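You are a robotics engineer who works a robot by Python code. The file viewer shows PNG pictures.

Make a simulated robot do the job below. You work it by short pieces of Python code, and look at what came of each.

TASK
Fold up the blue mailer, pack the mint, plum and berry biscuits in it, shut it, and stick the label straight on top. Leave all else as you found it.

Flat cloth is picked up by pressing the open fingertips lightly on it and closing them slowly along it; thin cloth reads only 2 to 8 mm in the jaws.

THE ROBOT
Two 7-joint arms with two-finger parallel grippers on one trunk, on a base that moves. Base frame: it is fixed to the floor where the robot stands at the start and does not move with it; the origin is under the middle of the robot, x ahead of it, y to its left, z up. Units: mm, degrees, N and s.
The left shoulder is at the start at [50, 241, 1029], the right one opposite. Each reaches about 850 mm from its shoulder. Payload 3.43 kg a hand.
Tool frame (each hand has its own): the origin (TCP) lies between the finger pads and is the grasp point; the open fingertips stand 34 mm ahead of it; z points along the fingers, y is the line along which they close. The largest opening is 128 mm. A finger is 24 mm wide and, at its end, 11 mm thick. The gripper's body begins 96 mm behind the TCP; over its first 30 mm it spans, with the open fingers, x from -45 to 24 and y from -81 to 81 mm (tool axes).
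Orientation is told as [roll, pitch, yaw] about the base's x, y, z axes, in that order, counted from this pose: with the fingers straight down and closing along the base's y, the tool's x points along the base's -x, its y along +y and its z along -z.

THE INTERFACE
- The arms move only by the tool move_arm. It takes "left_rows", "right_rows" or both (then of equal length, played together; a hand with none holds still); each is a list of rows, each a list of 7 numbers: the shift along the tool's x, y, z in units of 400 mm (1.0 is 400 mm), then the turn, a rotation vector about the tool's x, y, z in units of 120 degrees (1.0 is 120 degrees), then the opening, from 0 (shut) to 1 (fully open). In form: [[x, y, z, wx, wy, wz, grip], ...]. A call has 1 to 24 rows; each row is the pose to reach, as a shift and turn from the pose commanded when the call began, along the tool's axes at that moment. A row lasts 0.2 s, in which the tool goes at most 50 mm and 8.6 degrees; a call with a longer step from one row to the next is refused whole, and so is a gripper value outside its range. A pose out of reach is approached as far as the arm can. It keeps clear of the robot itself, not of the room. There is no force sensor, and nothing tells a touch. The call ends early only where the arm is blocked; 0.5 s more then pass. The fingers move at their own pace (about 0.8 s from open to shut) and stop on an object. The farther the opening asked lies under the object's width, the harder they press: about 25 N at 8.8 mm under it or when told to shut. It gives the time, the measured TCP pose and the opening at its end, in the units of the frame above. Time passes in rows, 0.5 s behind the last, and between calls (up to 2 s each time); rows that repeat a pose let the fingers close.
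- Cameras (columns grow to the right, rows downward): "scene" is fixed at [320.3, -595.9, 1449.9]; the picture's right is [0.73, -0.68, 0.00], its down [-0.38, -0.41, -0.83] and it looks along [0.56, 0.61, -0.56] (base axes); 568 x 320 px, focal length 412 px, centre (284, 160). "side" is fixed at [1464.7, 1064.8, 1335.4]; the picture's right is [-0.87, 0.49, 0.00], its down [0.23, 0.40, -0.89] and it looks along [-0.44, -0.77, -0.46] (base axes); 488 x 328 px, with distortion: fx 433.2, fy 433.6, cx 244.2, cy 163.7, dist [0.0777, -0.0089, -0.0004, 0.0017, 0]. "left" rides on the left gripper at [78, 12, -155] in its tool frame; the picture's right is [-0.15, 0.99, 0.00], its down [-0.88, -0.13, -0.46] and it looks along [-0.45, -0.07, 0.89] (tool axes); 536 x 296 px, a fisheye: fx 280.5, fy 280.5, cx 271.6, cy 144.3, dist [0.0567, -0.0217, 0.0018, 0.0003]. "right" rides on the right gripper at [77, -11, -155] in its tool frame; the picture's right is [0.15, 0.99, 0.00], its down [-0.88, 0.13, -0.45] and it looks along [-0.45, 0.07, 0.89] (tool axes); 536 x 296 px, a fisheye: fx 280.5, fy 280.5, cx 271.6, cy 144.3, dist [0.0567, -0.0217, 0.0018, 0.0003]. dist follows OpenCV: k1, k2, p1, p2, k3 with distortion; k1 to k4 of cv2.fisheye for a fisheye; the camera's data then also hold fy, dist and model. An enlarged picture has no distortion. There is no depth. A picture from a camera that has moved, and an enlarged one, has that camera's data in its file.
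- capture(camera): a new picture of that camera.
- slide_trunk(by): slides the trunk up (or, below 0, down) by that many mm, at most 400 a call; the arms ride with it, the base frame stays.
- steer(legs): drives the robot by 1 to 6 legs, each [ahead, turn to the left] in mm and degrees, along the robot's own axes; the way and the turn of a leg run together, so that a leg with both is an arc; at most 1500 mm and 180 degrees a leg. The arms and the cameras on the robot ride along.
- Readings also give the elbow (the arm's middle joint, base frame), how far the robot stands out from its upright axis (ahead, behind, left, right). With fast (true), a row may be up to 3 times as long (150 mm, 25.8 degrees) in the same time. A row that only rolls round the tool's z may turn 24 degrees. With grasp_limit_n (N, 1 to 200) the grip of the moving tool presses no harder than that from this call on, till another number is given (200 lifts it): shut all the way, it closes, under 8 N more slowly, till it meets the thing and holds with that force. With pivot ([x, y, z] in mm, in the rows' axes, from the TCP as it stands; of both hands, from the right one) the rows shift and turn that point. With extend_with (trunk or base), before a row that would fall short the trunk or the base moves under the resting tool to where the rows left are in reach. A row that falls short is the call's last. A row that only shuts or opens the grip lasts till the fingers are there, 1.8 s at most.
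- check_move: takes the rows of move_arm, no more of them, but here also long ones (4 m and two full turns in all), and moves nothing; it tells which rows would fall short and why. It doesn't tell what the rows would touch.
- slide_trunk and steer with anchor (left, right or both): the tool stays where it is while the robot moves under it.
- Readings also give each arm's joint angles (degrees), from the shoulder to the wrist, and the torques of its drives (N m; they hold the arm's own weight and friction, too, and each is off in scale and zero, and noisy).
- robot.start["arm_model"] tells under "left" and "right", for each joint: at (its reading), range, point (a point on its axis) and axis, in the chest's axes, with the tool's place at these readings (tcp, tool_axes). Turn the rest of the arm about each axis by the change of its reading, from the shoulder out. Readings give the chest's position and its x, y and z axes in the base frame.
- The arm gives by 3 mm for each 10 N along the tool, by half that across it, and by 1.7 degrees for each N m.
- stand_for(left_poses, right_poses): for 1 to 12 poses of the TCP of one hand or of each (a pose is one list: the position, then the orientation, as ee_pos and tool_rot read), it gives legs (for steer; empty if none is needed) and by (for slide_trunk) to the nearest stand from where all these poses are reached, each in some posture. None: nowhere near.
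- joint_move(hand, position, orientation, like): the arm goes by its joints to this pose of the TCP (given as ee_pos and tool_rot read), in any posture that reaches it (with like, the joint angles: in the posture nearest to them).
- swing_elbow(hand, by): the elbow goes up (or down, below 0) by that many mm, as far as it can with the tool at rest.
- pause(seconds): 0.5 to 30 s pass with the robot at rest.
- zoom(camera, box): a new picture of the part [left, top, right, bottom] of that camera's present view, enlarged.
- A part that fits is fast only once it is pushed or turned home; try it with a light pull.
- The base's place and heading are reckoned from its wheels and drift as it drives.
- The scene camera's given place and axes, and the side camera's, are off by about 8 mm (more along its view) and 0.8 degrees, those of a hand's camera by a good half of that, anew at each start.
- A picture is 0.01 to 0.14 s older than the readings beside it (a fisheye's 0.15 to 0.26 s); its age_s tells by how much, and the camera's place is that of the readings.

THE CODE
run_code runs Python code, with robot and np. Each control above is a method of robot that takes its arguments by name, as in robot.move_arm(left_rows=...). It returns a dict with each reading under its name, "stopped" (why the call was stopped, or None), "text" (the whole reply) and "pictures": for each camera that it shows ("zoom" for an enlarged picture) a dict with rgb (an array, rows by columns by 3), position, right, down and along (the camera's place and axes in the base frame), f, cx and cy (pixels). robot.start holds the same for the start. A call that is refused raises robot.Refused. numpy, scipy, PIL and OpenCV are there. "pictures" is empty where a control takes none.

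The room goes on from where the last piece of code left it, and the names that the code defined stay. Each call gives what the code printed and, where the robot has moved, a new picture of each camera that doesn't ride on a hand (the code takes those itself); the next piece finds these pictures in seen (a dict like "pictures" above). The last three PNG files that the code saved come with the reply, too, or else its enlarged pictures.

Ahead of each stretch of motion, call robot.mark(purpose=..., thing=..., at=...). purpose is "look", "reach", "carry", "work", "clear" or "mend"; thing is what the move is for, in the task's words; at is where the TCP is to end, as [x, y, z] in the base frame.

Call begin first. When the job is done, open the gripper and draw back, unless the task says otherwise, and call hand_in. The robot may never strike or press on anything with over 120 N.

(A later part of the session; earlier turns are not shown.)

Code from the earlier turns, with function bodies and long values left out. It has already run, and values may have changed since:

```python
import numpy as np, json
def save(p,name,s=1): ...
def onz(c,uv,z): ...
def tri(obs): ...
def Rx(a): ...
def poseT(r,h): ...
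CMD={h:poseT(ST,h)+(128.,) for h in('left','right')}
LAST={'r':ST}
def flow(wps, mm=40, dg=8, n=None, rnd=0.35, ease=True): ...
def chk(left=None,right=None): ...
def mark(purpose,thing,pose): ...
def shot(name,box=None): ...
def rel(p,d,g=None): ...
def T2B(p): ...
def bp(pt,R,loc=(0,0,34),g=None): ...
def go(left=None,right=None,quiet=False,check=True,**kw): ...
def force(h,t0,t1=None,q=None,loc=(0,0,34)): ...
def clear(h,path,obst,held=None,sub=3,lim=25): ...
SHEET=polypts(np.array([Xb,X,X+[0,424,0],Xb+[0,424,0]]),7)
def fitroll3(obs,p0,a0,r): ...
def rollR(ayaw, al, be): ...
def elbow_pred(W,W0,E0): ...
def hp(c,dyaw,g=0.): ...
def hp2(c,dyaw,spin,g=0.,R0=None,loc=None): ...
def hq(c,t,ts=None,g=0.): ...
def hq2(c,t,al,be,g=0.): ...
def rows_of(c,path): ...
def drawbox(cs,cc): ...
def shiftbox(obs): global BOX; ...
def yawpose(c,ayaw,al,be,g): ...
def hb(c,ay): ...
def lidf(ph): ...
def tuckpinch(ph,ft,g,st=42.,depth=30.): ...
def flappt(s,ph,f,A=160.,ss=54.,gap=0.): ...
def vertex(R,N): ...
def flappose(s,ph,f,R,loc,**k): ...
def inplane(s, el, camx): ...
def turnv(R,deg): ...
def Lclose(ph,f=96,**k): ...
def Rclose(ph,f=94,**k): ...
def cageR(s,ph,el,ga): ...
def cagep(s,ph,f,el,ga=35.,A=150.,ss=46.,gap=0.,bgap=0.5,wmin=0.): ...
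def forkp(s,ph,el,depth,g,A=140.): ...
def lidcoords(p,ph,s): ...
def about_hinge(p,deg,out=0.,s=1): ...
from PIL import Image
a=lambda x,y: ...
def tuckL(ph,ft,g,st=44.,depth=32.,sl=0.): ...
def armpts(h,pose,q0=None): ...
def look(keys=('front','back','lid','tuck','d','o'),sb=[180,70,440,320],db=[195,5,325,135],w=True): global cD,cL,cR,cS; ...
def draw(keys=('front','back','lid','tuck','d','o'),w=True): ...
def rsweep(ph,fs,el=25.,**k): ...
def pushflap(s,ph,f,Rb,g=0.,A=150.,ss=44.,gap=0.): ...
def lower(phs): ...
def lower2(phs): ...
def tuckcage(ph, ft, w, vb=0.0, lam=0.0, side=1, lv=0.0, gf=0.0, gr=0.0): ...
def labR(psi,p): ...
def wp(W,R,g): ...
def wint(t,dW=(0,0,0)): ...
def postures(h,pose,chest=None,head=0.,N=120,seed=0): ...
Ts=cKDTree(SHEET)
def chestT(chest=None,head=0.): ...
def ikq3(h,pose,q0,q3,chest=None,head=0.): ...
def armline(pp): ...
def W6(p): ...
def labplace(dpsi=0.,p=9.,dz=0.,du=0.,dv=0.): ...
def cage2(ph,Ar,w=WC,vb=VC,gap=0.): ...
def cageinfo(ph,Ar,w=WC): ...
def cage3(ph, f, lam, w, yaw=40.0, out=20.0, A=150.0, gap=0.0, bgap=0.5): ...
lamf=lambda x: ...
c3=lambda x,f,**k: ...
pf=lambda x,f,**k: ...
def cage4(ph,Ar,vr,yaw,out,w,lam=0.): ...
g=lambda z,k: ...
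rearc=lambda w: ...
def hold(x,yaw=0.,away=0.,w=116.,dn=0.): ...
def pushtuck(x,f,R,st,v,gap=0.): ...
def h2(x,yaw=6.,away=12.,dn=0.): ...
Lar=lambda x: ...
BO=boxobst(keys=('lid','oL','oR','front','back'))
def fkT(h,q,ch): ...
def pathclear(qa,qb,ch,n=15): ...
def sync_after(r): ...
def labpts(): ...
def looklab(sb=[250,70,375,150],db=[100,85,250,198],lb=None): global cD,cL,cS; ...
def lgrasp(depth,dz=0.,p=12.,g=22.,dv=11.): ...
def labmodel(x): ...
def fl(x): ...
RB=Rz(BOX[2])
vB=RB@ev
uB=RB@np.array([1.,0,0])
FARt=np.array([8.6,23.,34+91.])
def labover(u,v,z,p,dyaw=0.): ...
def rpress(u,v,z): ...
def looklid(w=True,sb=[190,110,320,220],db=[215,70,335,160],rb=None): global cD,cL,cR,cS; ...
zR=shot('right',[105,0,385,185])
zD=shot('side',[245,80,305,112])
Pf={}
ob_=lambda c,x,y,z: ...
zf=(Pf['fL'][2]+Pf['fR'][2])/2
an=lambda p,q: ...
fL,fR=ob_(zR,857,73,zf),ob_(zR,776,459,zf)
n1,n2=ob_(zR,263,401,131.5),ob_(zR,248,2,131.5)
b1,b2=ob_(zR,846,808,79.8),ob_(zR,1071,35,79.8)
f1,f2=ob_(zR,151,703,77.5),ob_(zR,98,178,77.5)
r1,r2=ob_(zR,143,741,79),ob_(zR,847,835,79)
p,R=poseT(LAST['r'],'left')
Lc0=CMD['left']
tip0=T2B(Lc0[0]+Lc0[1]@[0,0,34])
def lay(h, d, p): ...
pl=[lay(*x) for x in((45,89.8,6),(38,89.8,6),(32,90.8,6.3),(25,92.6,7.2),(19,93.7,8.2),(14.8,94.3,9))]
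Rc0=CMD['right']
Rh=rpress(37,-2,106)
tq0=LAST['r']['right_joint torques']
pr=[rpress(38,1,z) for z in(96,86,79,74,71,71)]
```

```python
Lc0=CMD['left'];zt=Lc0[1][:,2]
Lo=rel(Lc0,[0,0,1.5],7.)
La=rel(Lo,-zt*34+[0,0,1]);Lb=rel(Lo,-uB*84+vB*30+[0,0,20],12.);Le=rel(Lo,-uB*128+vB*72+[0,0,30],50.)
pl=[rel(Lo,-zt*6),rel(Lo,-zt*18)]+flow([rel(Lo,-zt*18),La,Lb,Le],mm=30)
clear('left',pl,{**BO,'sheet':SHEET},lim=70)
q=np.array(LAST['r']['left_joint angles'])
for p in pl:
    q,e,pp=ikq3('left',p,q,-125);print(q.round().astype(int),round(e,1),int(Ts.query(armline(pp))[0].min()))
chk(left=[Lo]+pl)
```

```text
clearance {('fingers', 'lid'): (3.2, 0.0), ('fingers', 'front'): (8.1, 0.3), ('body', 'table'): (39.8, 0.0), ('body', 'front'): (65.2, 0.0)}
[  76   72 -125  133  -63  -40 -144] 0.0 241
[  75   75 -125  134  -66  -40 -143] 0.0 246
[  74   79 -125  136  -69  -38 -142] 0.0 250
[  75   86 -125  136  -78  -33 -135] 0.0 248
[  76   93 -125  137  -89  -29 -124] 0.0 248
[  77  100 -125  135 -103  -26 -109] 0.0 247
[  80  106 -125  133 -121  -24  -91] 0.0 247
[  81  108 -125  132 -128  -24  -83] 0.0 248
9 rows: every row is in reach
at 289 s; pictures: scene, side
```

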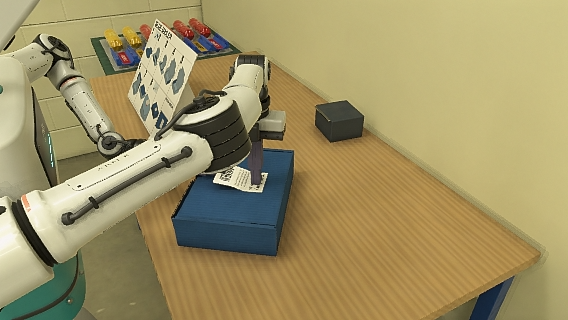

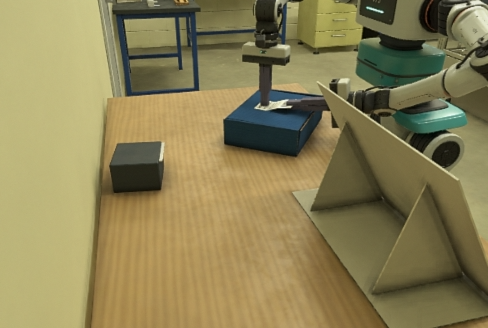

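```python
mark('clear','label',Le)
if go(left=[rel(Lc0,[0,0,0],6.)],quiet=True):
    print(LAST['r']['left_gripper_width'])
    pl=[rel(Lo,-zt*6,6.),rel(Lo,-zt*18,6.)]+flow([rel(Lo,-zt*18,6.),rel(La,[0,0,0],6.),Lb,Le],mm=30)
    go(left=pl)
looklid(db=[235,80,325,135],rb=[130,10,400,200],w=False)
```

```text
6.5
left tcp [-144.6  295.5  128.4] dev [-1.1  0.3 -1.5] rot [ 0.  -0.1 -0.1] w 50.5 q [67, 106, -114, 132, -122, -28, -89] tq [3.25, 6.13, 2.64, 4.67, 0.24, -0.67, -0.13]
right tcp [ -1.3  90.1 114.2] dev [-0.2 -0.9 12.2] rot [0.2 0.1 0. ] w 0.1 q [99, -10, -104, 52, -73, 83, 6] tq [11.05, 0.73, 3.18, -1.14, -0.3, -0.35, 0.04]
chest [-519.7   11.9  334.7] t 292.7
elbows [array([-534.,  555.,  356.]), array([-172., -157.,  374.])]
at 293 s; pictures: scene, side, a.png, b.png, c.png
```

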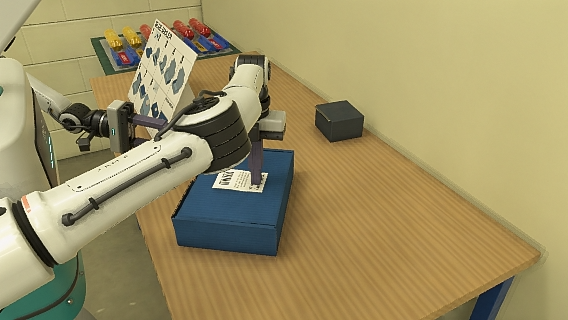

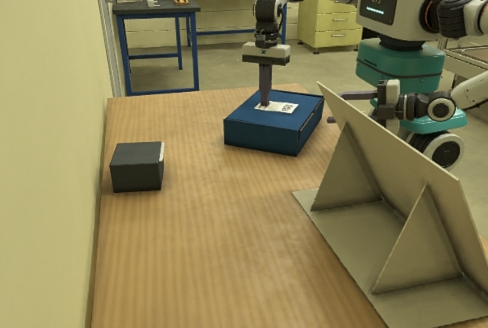

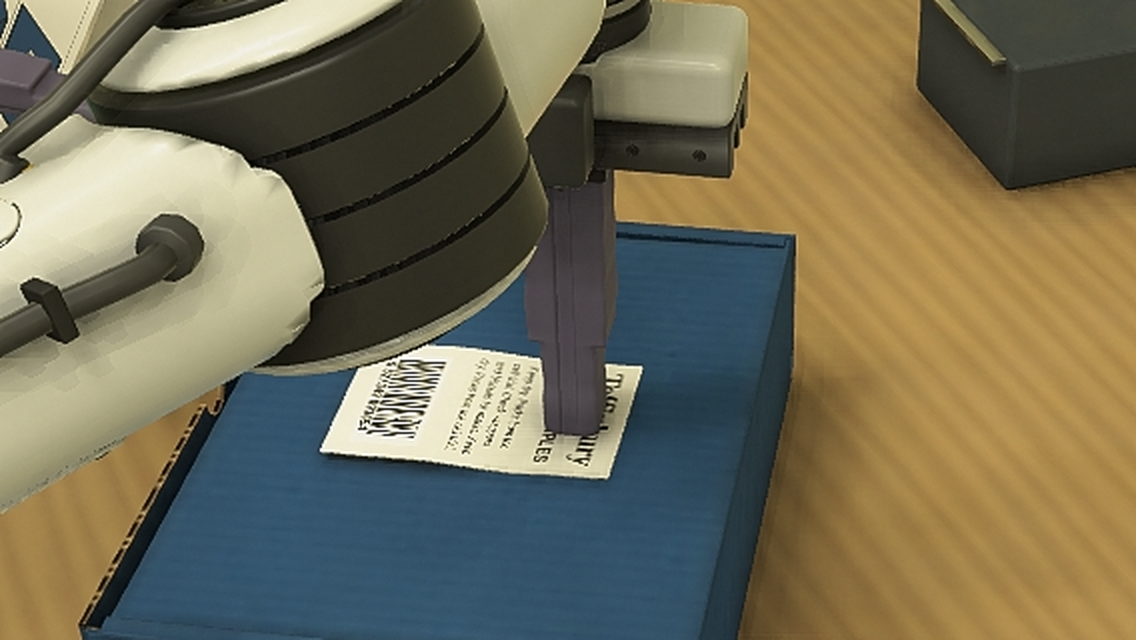

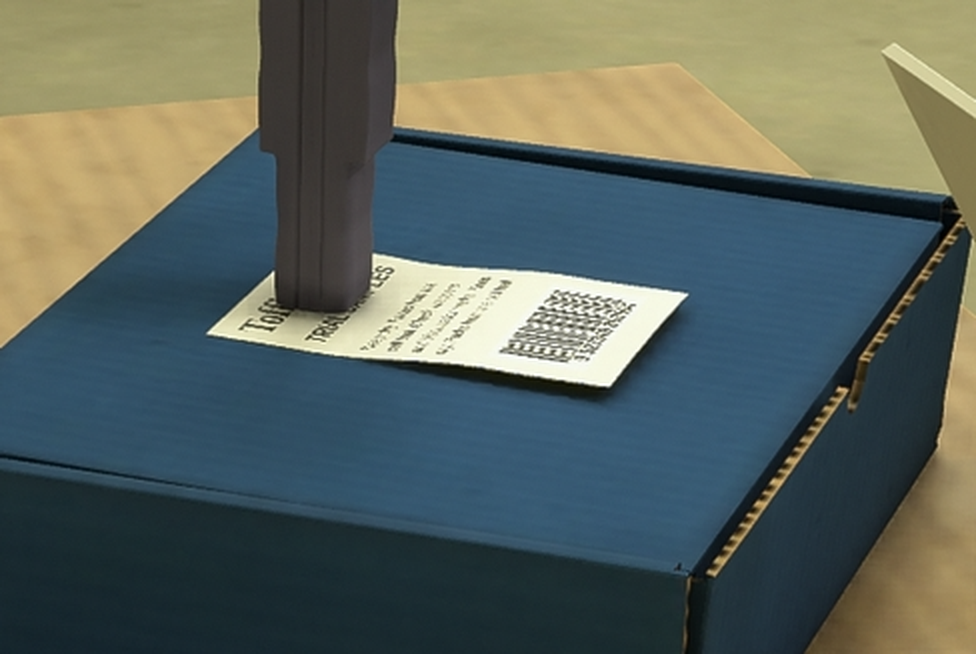

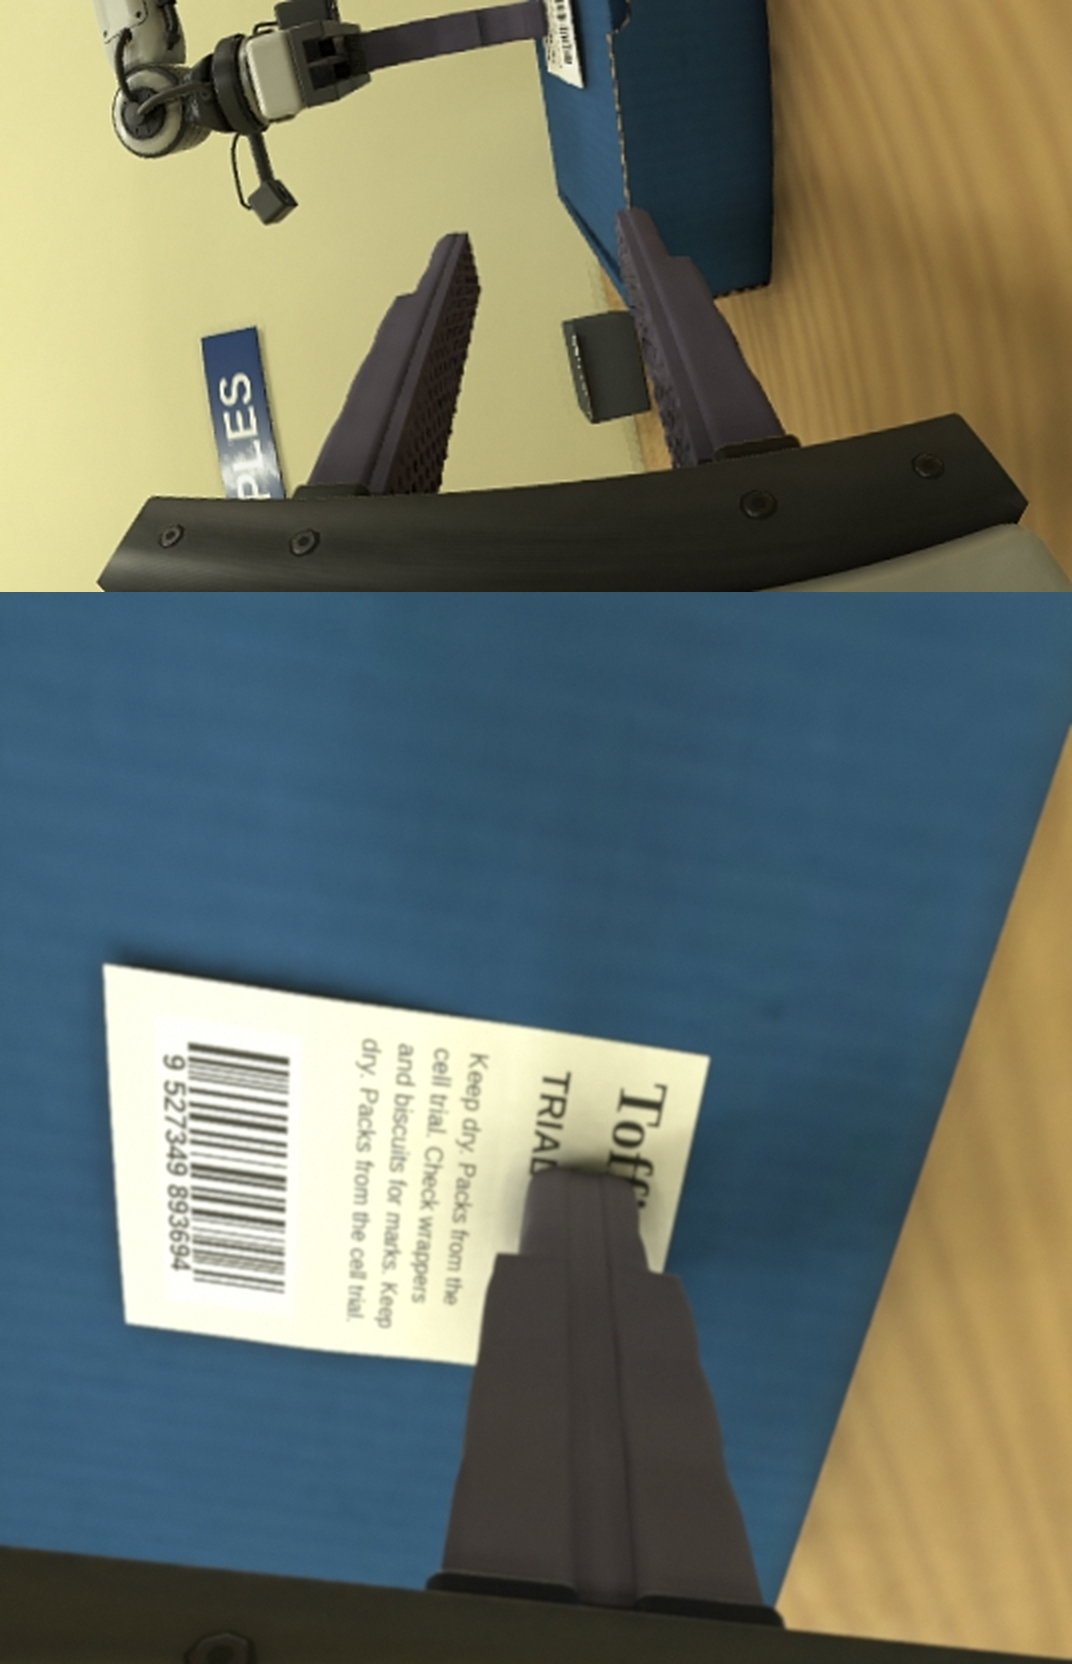

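```python
def hop(u0,u1,z1):
    return [rpress(u0,1,80),rpress(u0+(u1-u0)*0.15,1,91),rpress(u0+(u1-u0)*0.6,1,95),rpress(u1,1,91),rpress(u1,1,81),rpress(u1,1,73.5),rpress(u1,1,z1),rpress(u1,1,z1)]
for u0,u1,z1 in((38,0,70.),(0,-38,69.3)):
    pr=hop(u0,u1,z1);mark('work','label (press it on)',pr[-1])
    if not go(right=pr): break
    print(T2B(poseT(LAST['r'],'right')[0]).round(1))
looklid(db=[235,80,325,135],rb=[130,10,400,200],w=False)
```

```text
left tcp [-143.4  294.9  130.3] dev [ 0.1 -0.3  0.4] rot [-0.  -0.2 -0.1] w 50.5 q [67, 106, -114, 132, -121, -28, -89] tq [2.74, 5.92, 3.31, 4.54, 0.23, -0.6, -0.09]
right tcp [-33.3 112.6 111.3] dev [-1.5 -0.9 10.3] rot [0.1 0.1 0. ] w 0.1 q [100, -11, -104, 56, -73, 82, 12] tq [9.53, -0.74, 3.4, -1.07, 0.02, -0.8, 0.03]
chest [-520.    11.5  335. ] t 294.4
elbows [array([-532.,  555.,  355.]), array([-174., -151.,  382.])]
[ -1.3   0.2 111.3]
left tcp [-143.2  294.9  130. ] dev [ 0.4 -0.3  0.1] rot [-0.  -0.2 -0.1] w 50.5 q [67, 106, -114, 132, -121, -28, -89] tq [2.25, 5.64, 2.78, 4.18, 0.09, -0.66, -0.13]
right tcp [-63.5 136.1 111.1] dev [-1.1  0.2 10.8] rot [0.  0.2 0. ] w 0.1 q [100, -13, -103, 61, -73, 82, 18] tq [9.88, -0.59, 3.85, -0.94, 0.01, -0.78, 0.08]
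chest [-519.7   11.5  335. ] t 296.1
elbows [array([-532.,  555.,  355.]), array([-176., -143.,  384.])]
[-39.6   1.3 111.1]
at 296 s; pictures: scene, side, a.png, b.png, c.png
```

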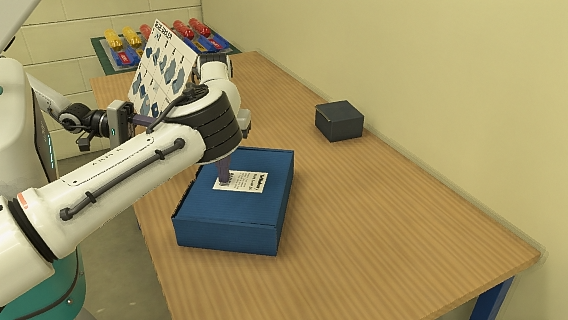

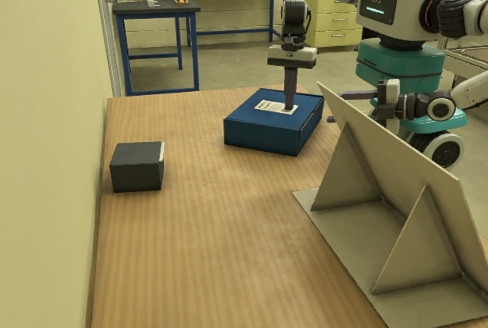

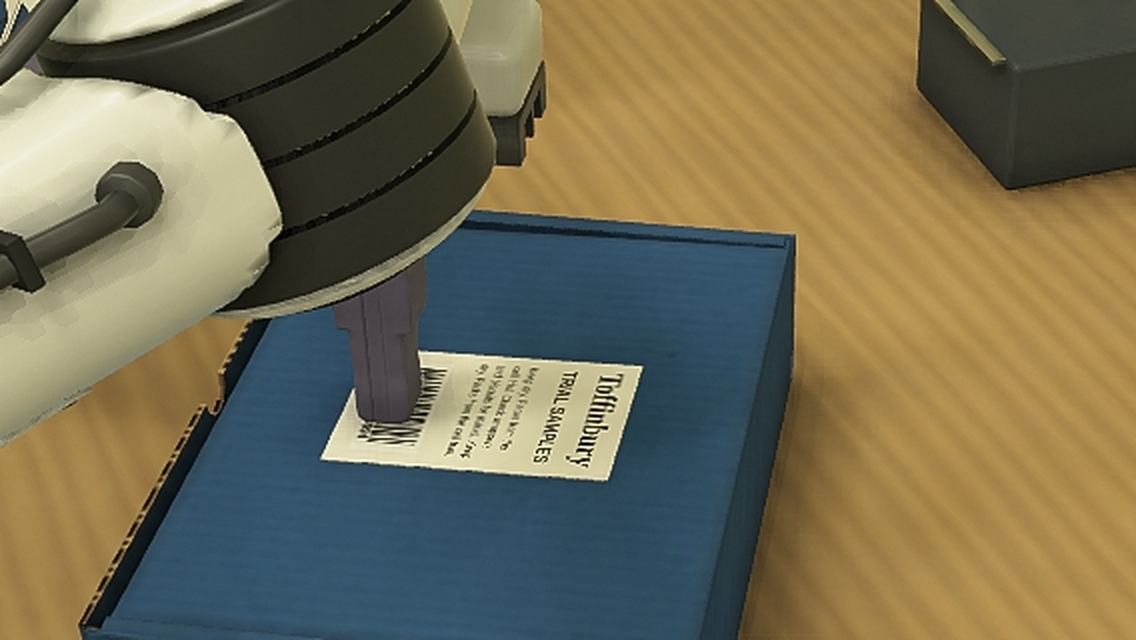

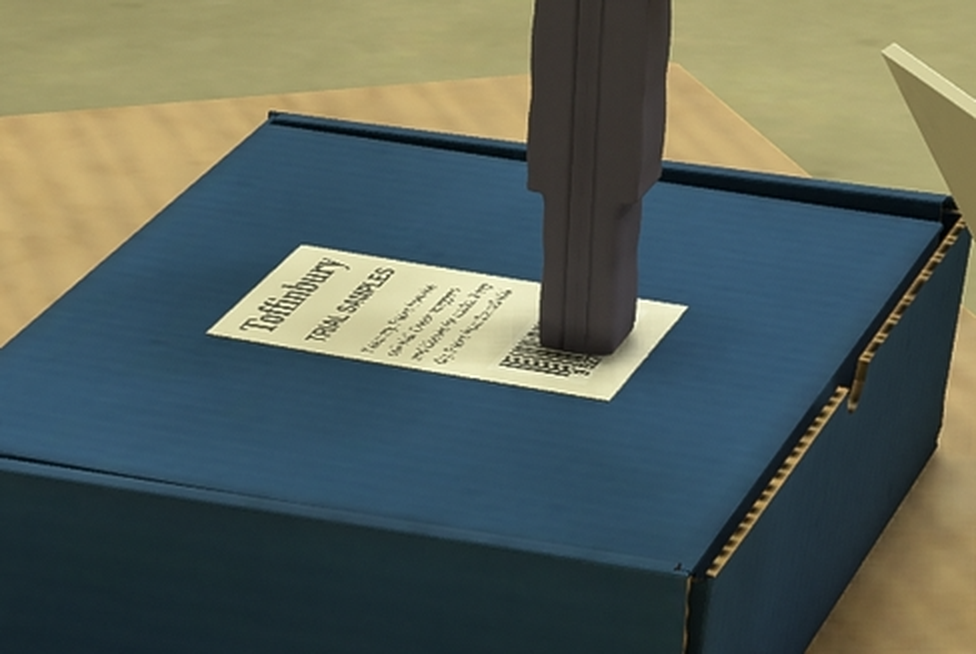

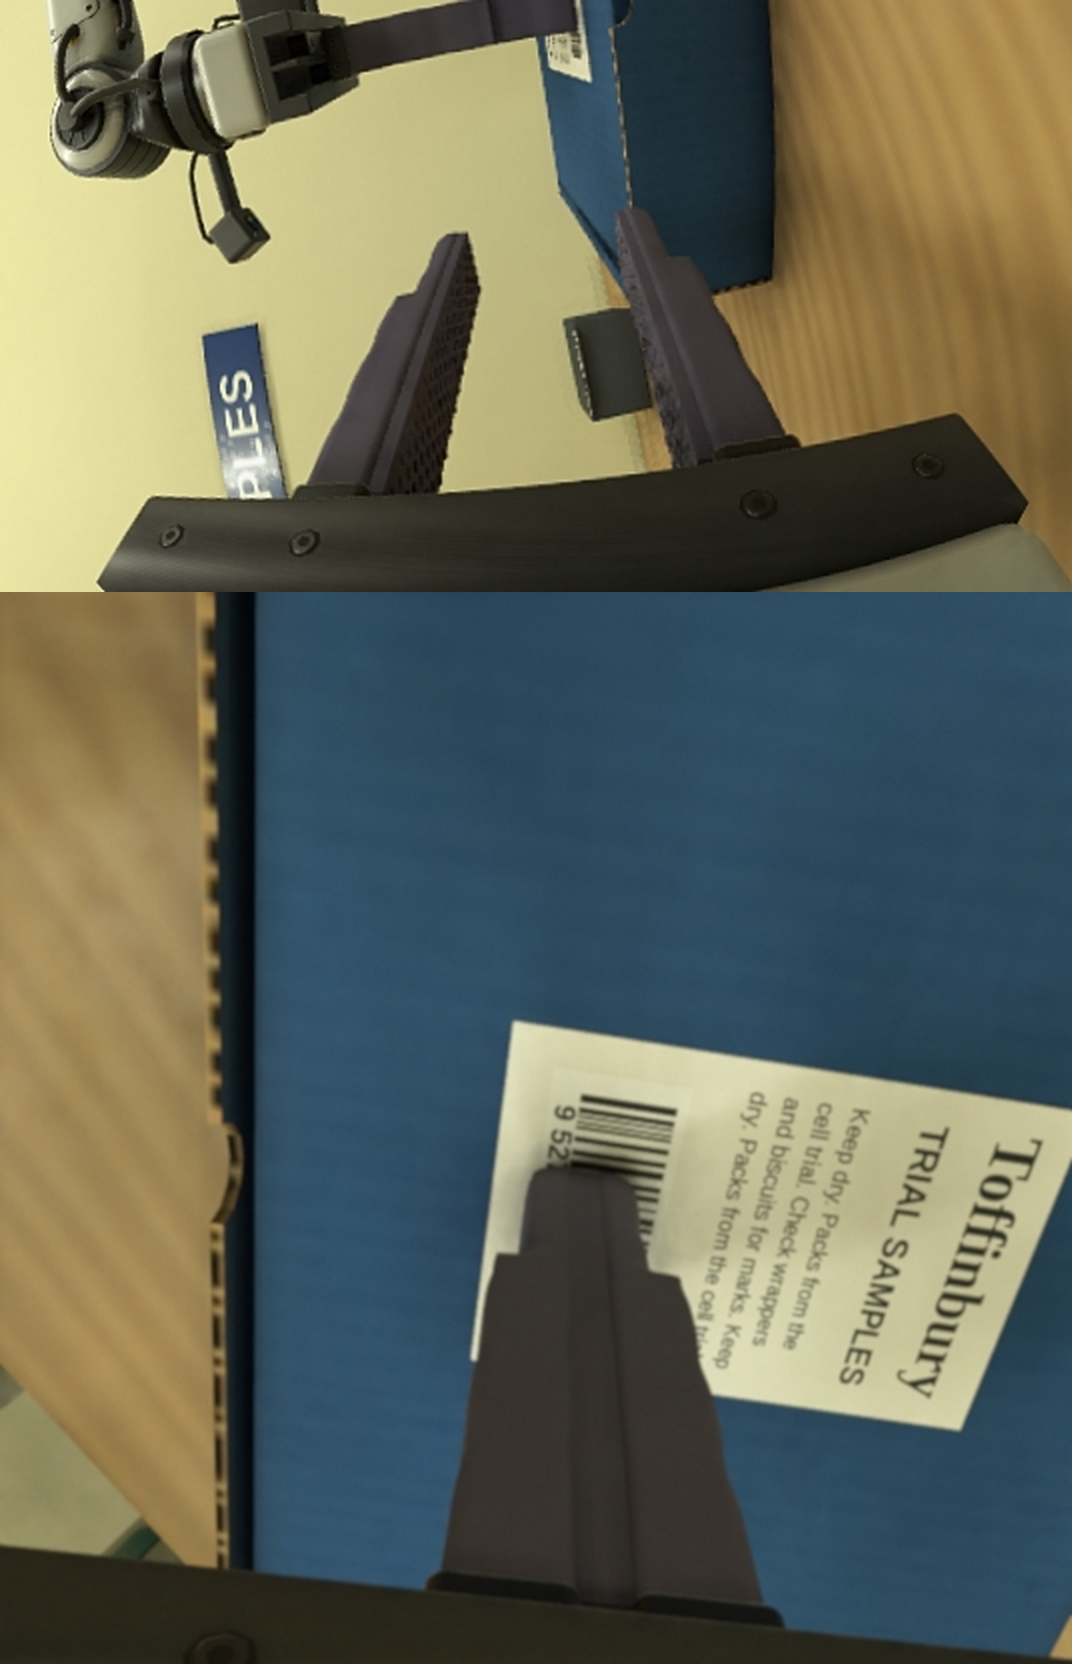

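```python
Rc0=CMD['right'];Lc0=CMD['left']
Re=rel(rpress(-20,-150,215),[0,0,0],70.)
pr=[rpress(-38,1,80)]+flow([rpress(-38,1,80),rpress(-38,-4,135),Re],mm=40)
Lf=rel(Lc0,-uB*28+vB*40+[0,0,40],70.);pl=flow([Lc0,Lf],n=len(pr))
clear('left',pl,{**BO,'sheet':SHEET},lim=110);clear('right',pr[-1:]*2,BO,lim=150)
mark('clear','mailer',Re)
go(left=pl,right=pr)
zR=shot('right',[130,0,460,200]);zD=shot('side',[218,84,330,160]);zS=shot('scene',[165,135,305,265])
save(zR,'/tmp/a.png',2);save(zD,'/tmp/b.png',2);save(zS,'/tmp/c.png',2)
```

```text
clearance {('fingers', 'table'): (91.6, 0.0), ('fingers', 'lid'): (70.8, 0.0), ('fingers', 'oL'): (82.5, 0.0), ('fingers', 'front'): (63.3, 0.0), ('body', 'table'): (72.3, 0.0)}
clearance {('fingers', 'lid'): (133.7, 0.0), ('fingers', 'oR'): (133.7, 0.0), ('fingers', 'front'): (140.7, 1.0)}
left tcp [-142.4  343.   169.1] dev [ 0.2 -1.  -0.8] rot [0.2 0.1 0. ] w 70.6 q [60, 114, -100, 129, -139, -31, -63] tq [2.27, 7.94, 3.87, 3.1, 0.43, -0.46, -0.12]
right tcp [-137.6    2.3  251.7] dev [-0.5 -1.1  5.7] rot [0.2 0.2 0. ] w 70.5 q [118, 15, -94, 98, -63, 90, 28] tq [11.43, 0.53, 6.67, -2.54, 0.06, -0.07, 0.03]
chest [-518.1   11.5  336.6] t 298.8
elbows [array([-559.,  543.,  385.]), array([-198., -292.,  477.])]
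at 299 s; pictures: scene, side, a.png, b.png, c.png
```

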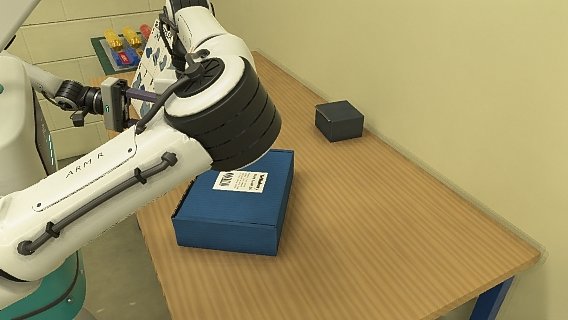

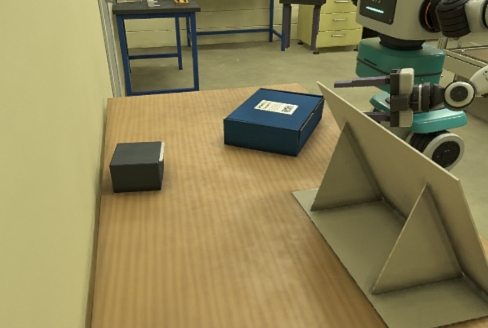

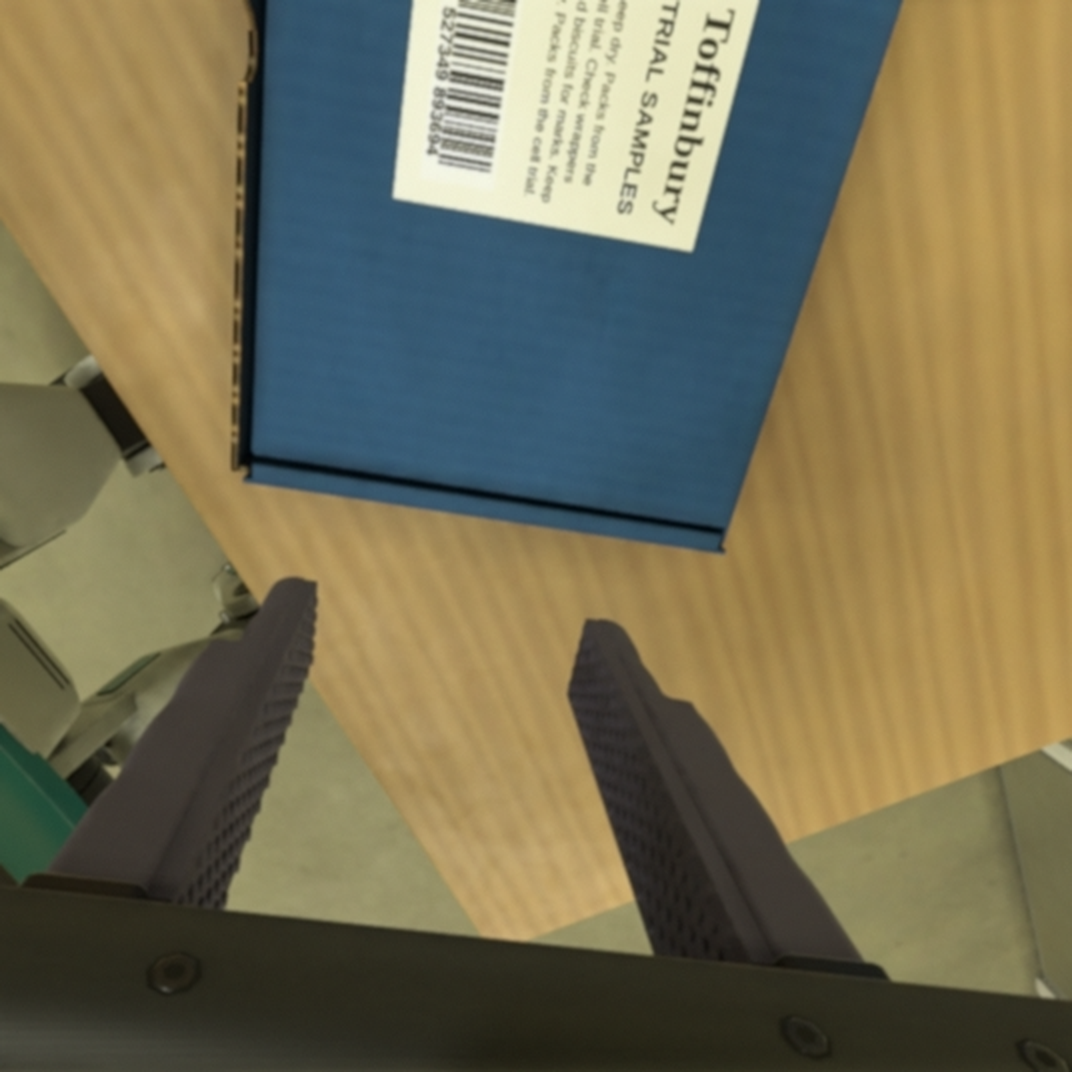

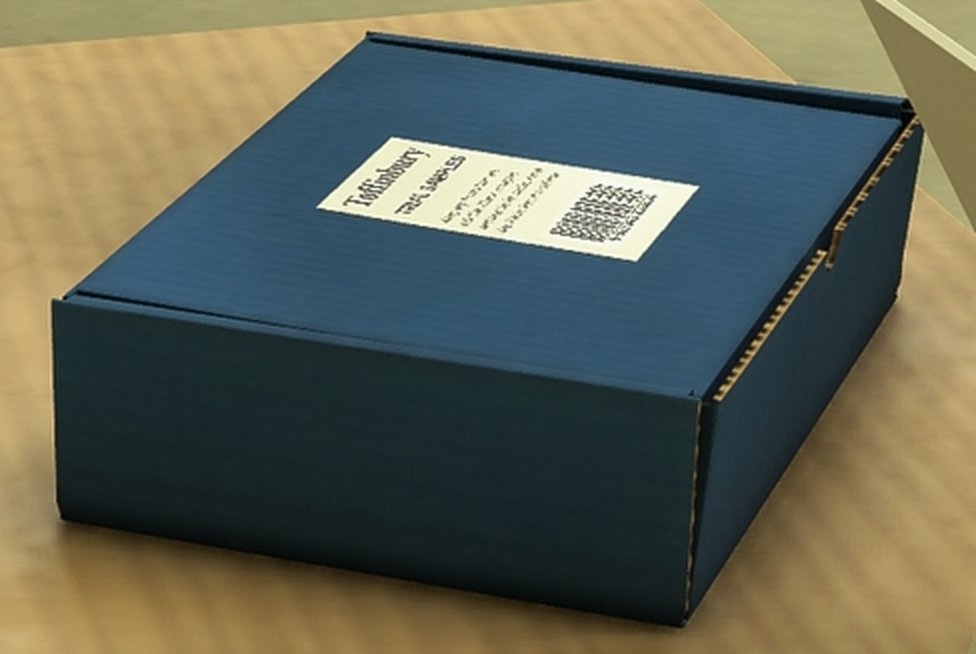

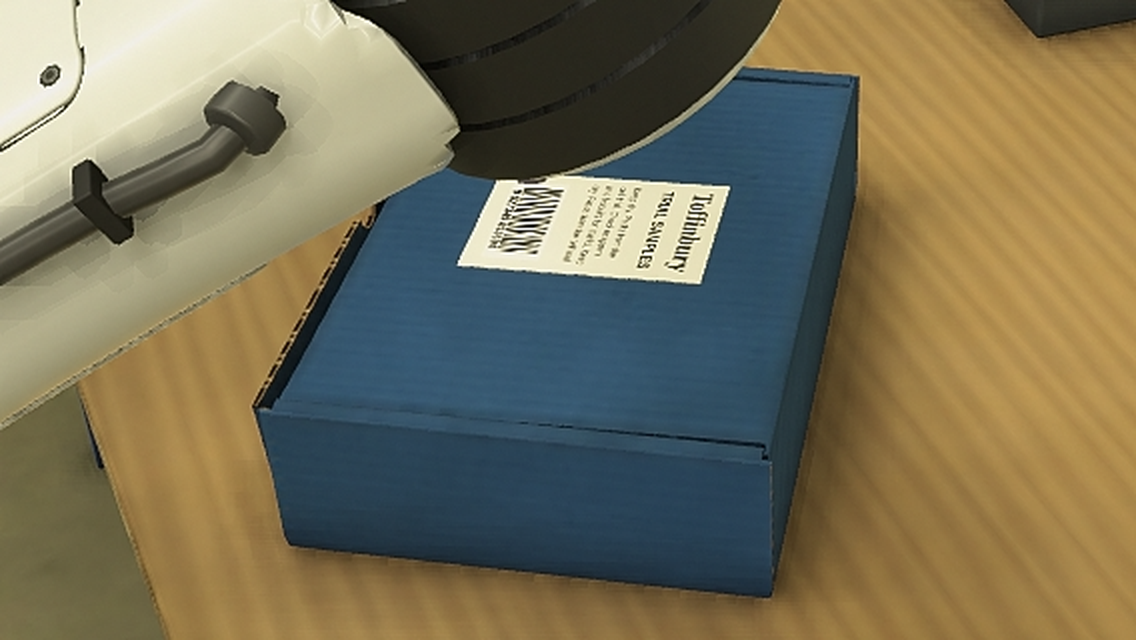

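```python
P={k:T2B(tri(o)[0]) for k,o in {'fR':[(zD,a(392,138)),(zS,a(701,283))],'fL':[(zD,a(317,207)),(zS,a(730,186))],'nR':[(zD,a(699,186)),(zS,a(457,265))]}.items()}
print({k:v.round(1) for k,v in P.items()},an(P['nR'],P['fR']),an(P['fR'],P['fL'])-90)
n1,f1=ob_(zR,393,198,77.5),ob_(zR,692,251,79);w1,w2=ob_(zR,246,481,79),ob_(zR,724,552,79)
print('label edge',n1.round(1),f1.round(1),an(n1,f1),'wall',an(w1,w2))
now={k:robot.capture(camera=k)['pictures'][k]['rgb'] for k in('scene','side')}
Image.fromarray(np.vstack([robot.start['pictures']['scene']['rgb'],now['scene']])).resize((1136,1280),Image.LANCZOS).save('/tmp/a.png')
Image.fromarray(np.vstack([robot.start['pictures']['side']['rgb'],now['side']])).resize((976,1312),Image.LANCZOS).save('/tmp/b.png')
save(shot('left'),'/tmp/c.png',2)
```

```text
{'fR': array([ 58.8, -36.8,  79.2]), 'fL': array([58.9, 38.9, 79.6]), 'nR': array([-55. , -36.6,  76.6])} -0.1 -0.10999999999999943
label edge [-58.3 -39.3  77.5] [ 55.5 -39.3  79. ] 0.0 wall 0.14
at 299 s; pictures: a.png, b.png, c.png
```

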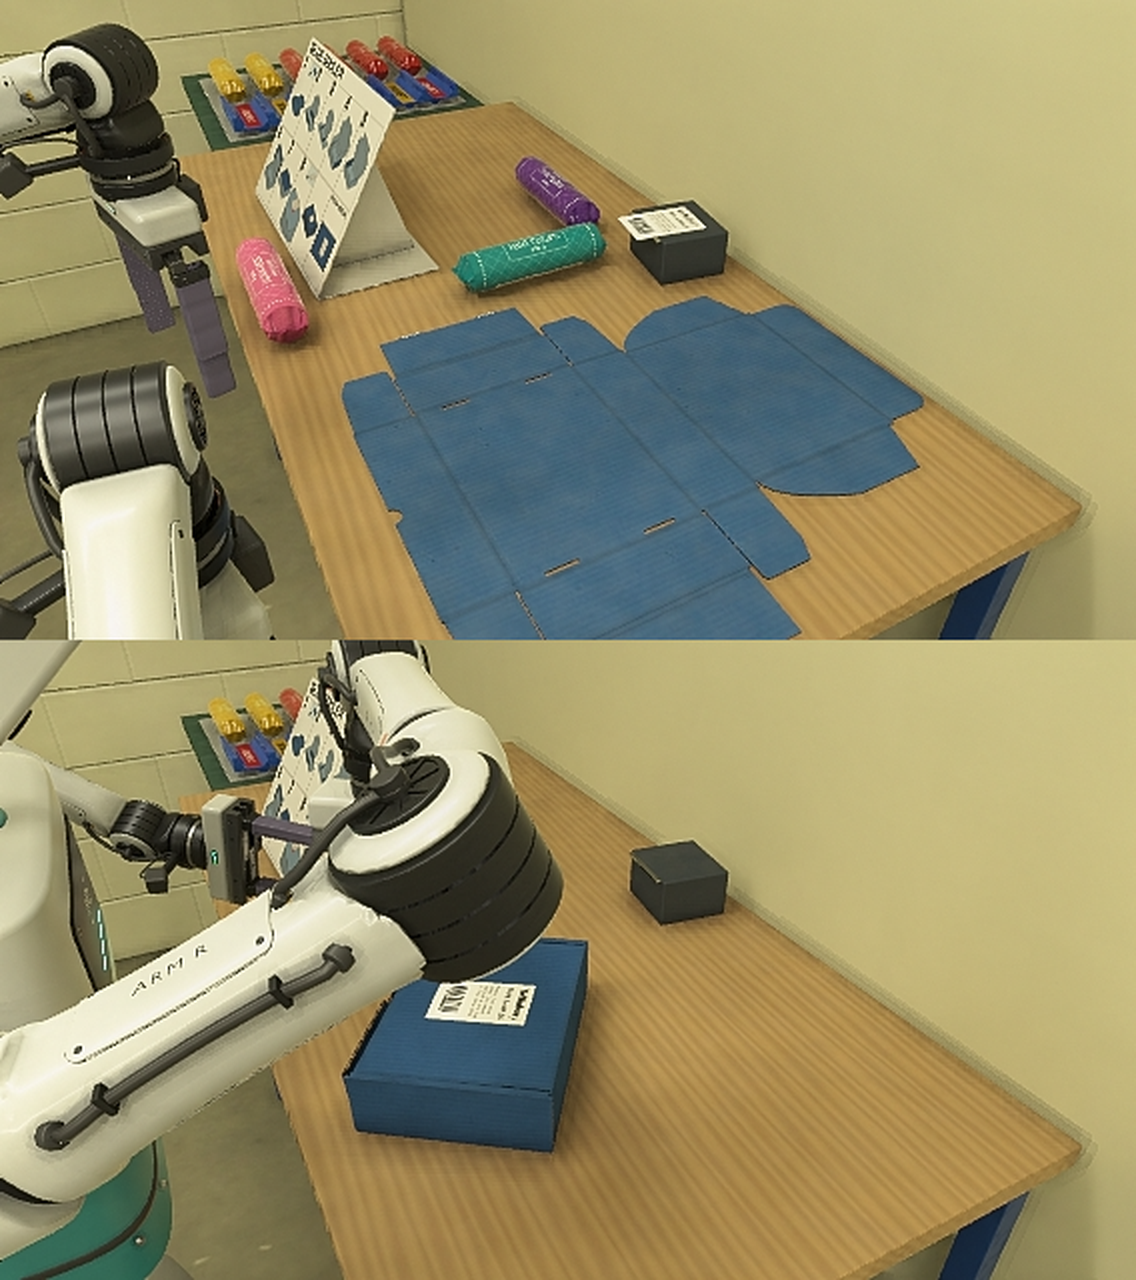

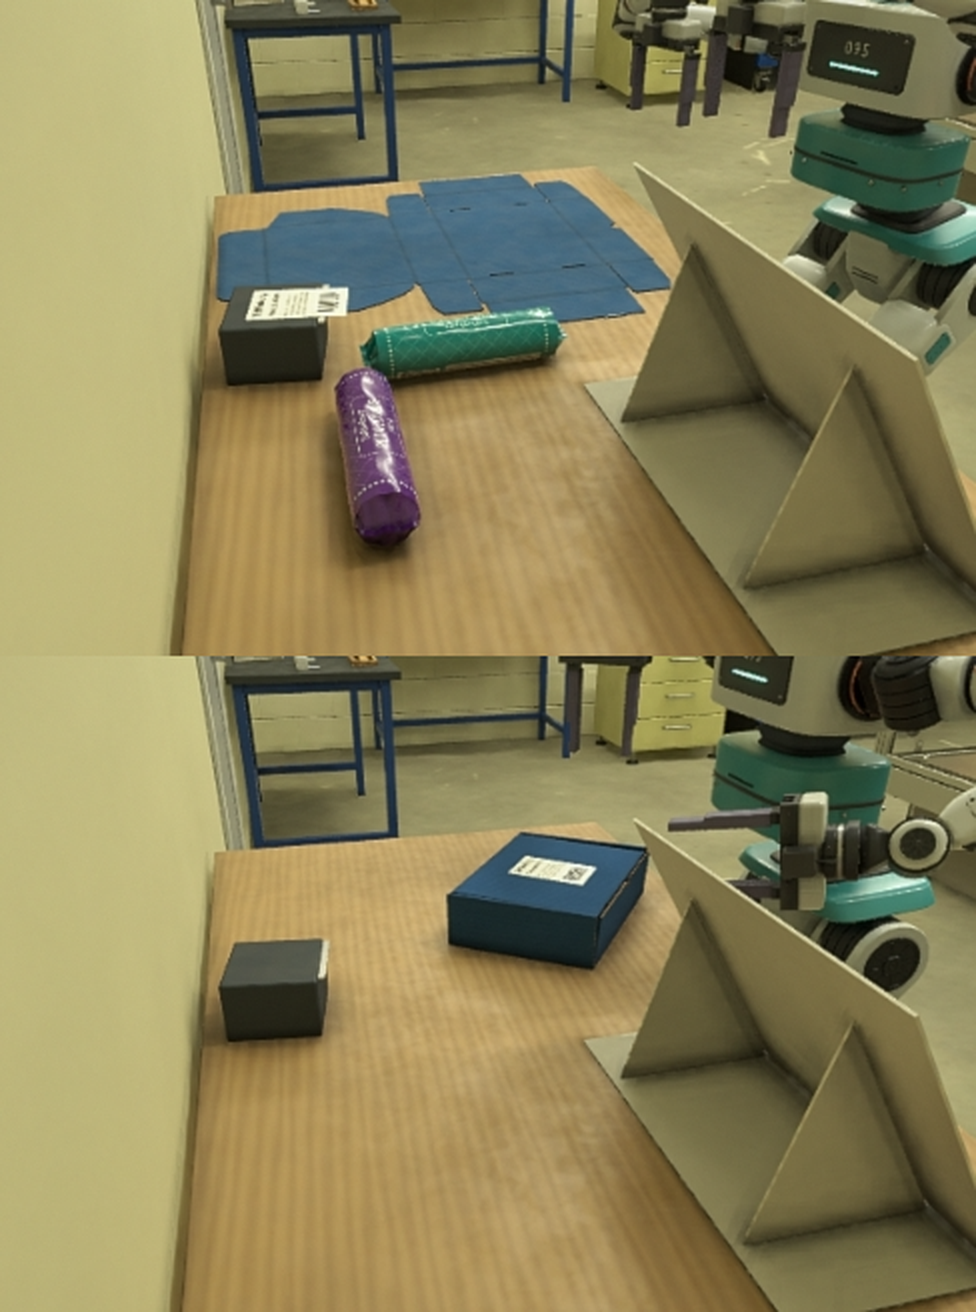

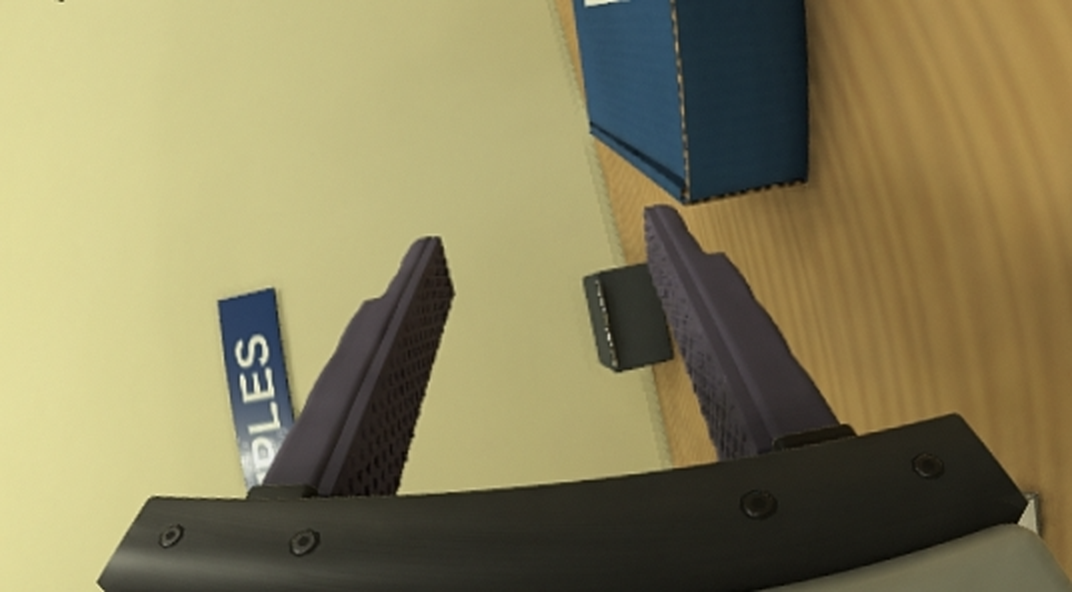

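Request:
hand_in()

```text
Handed in.
```

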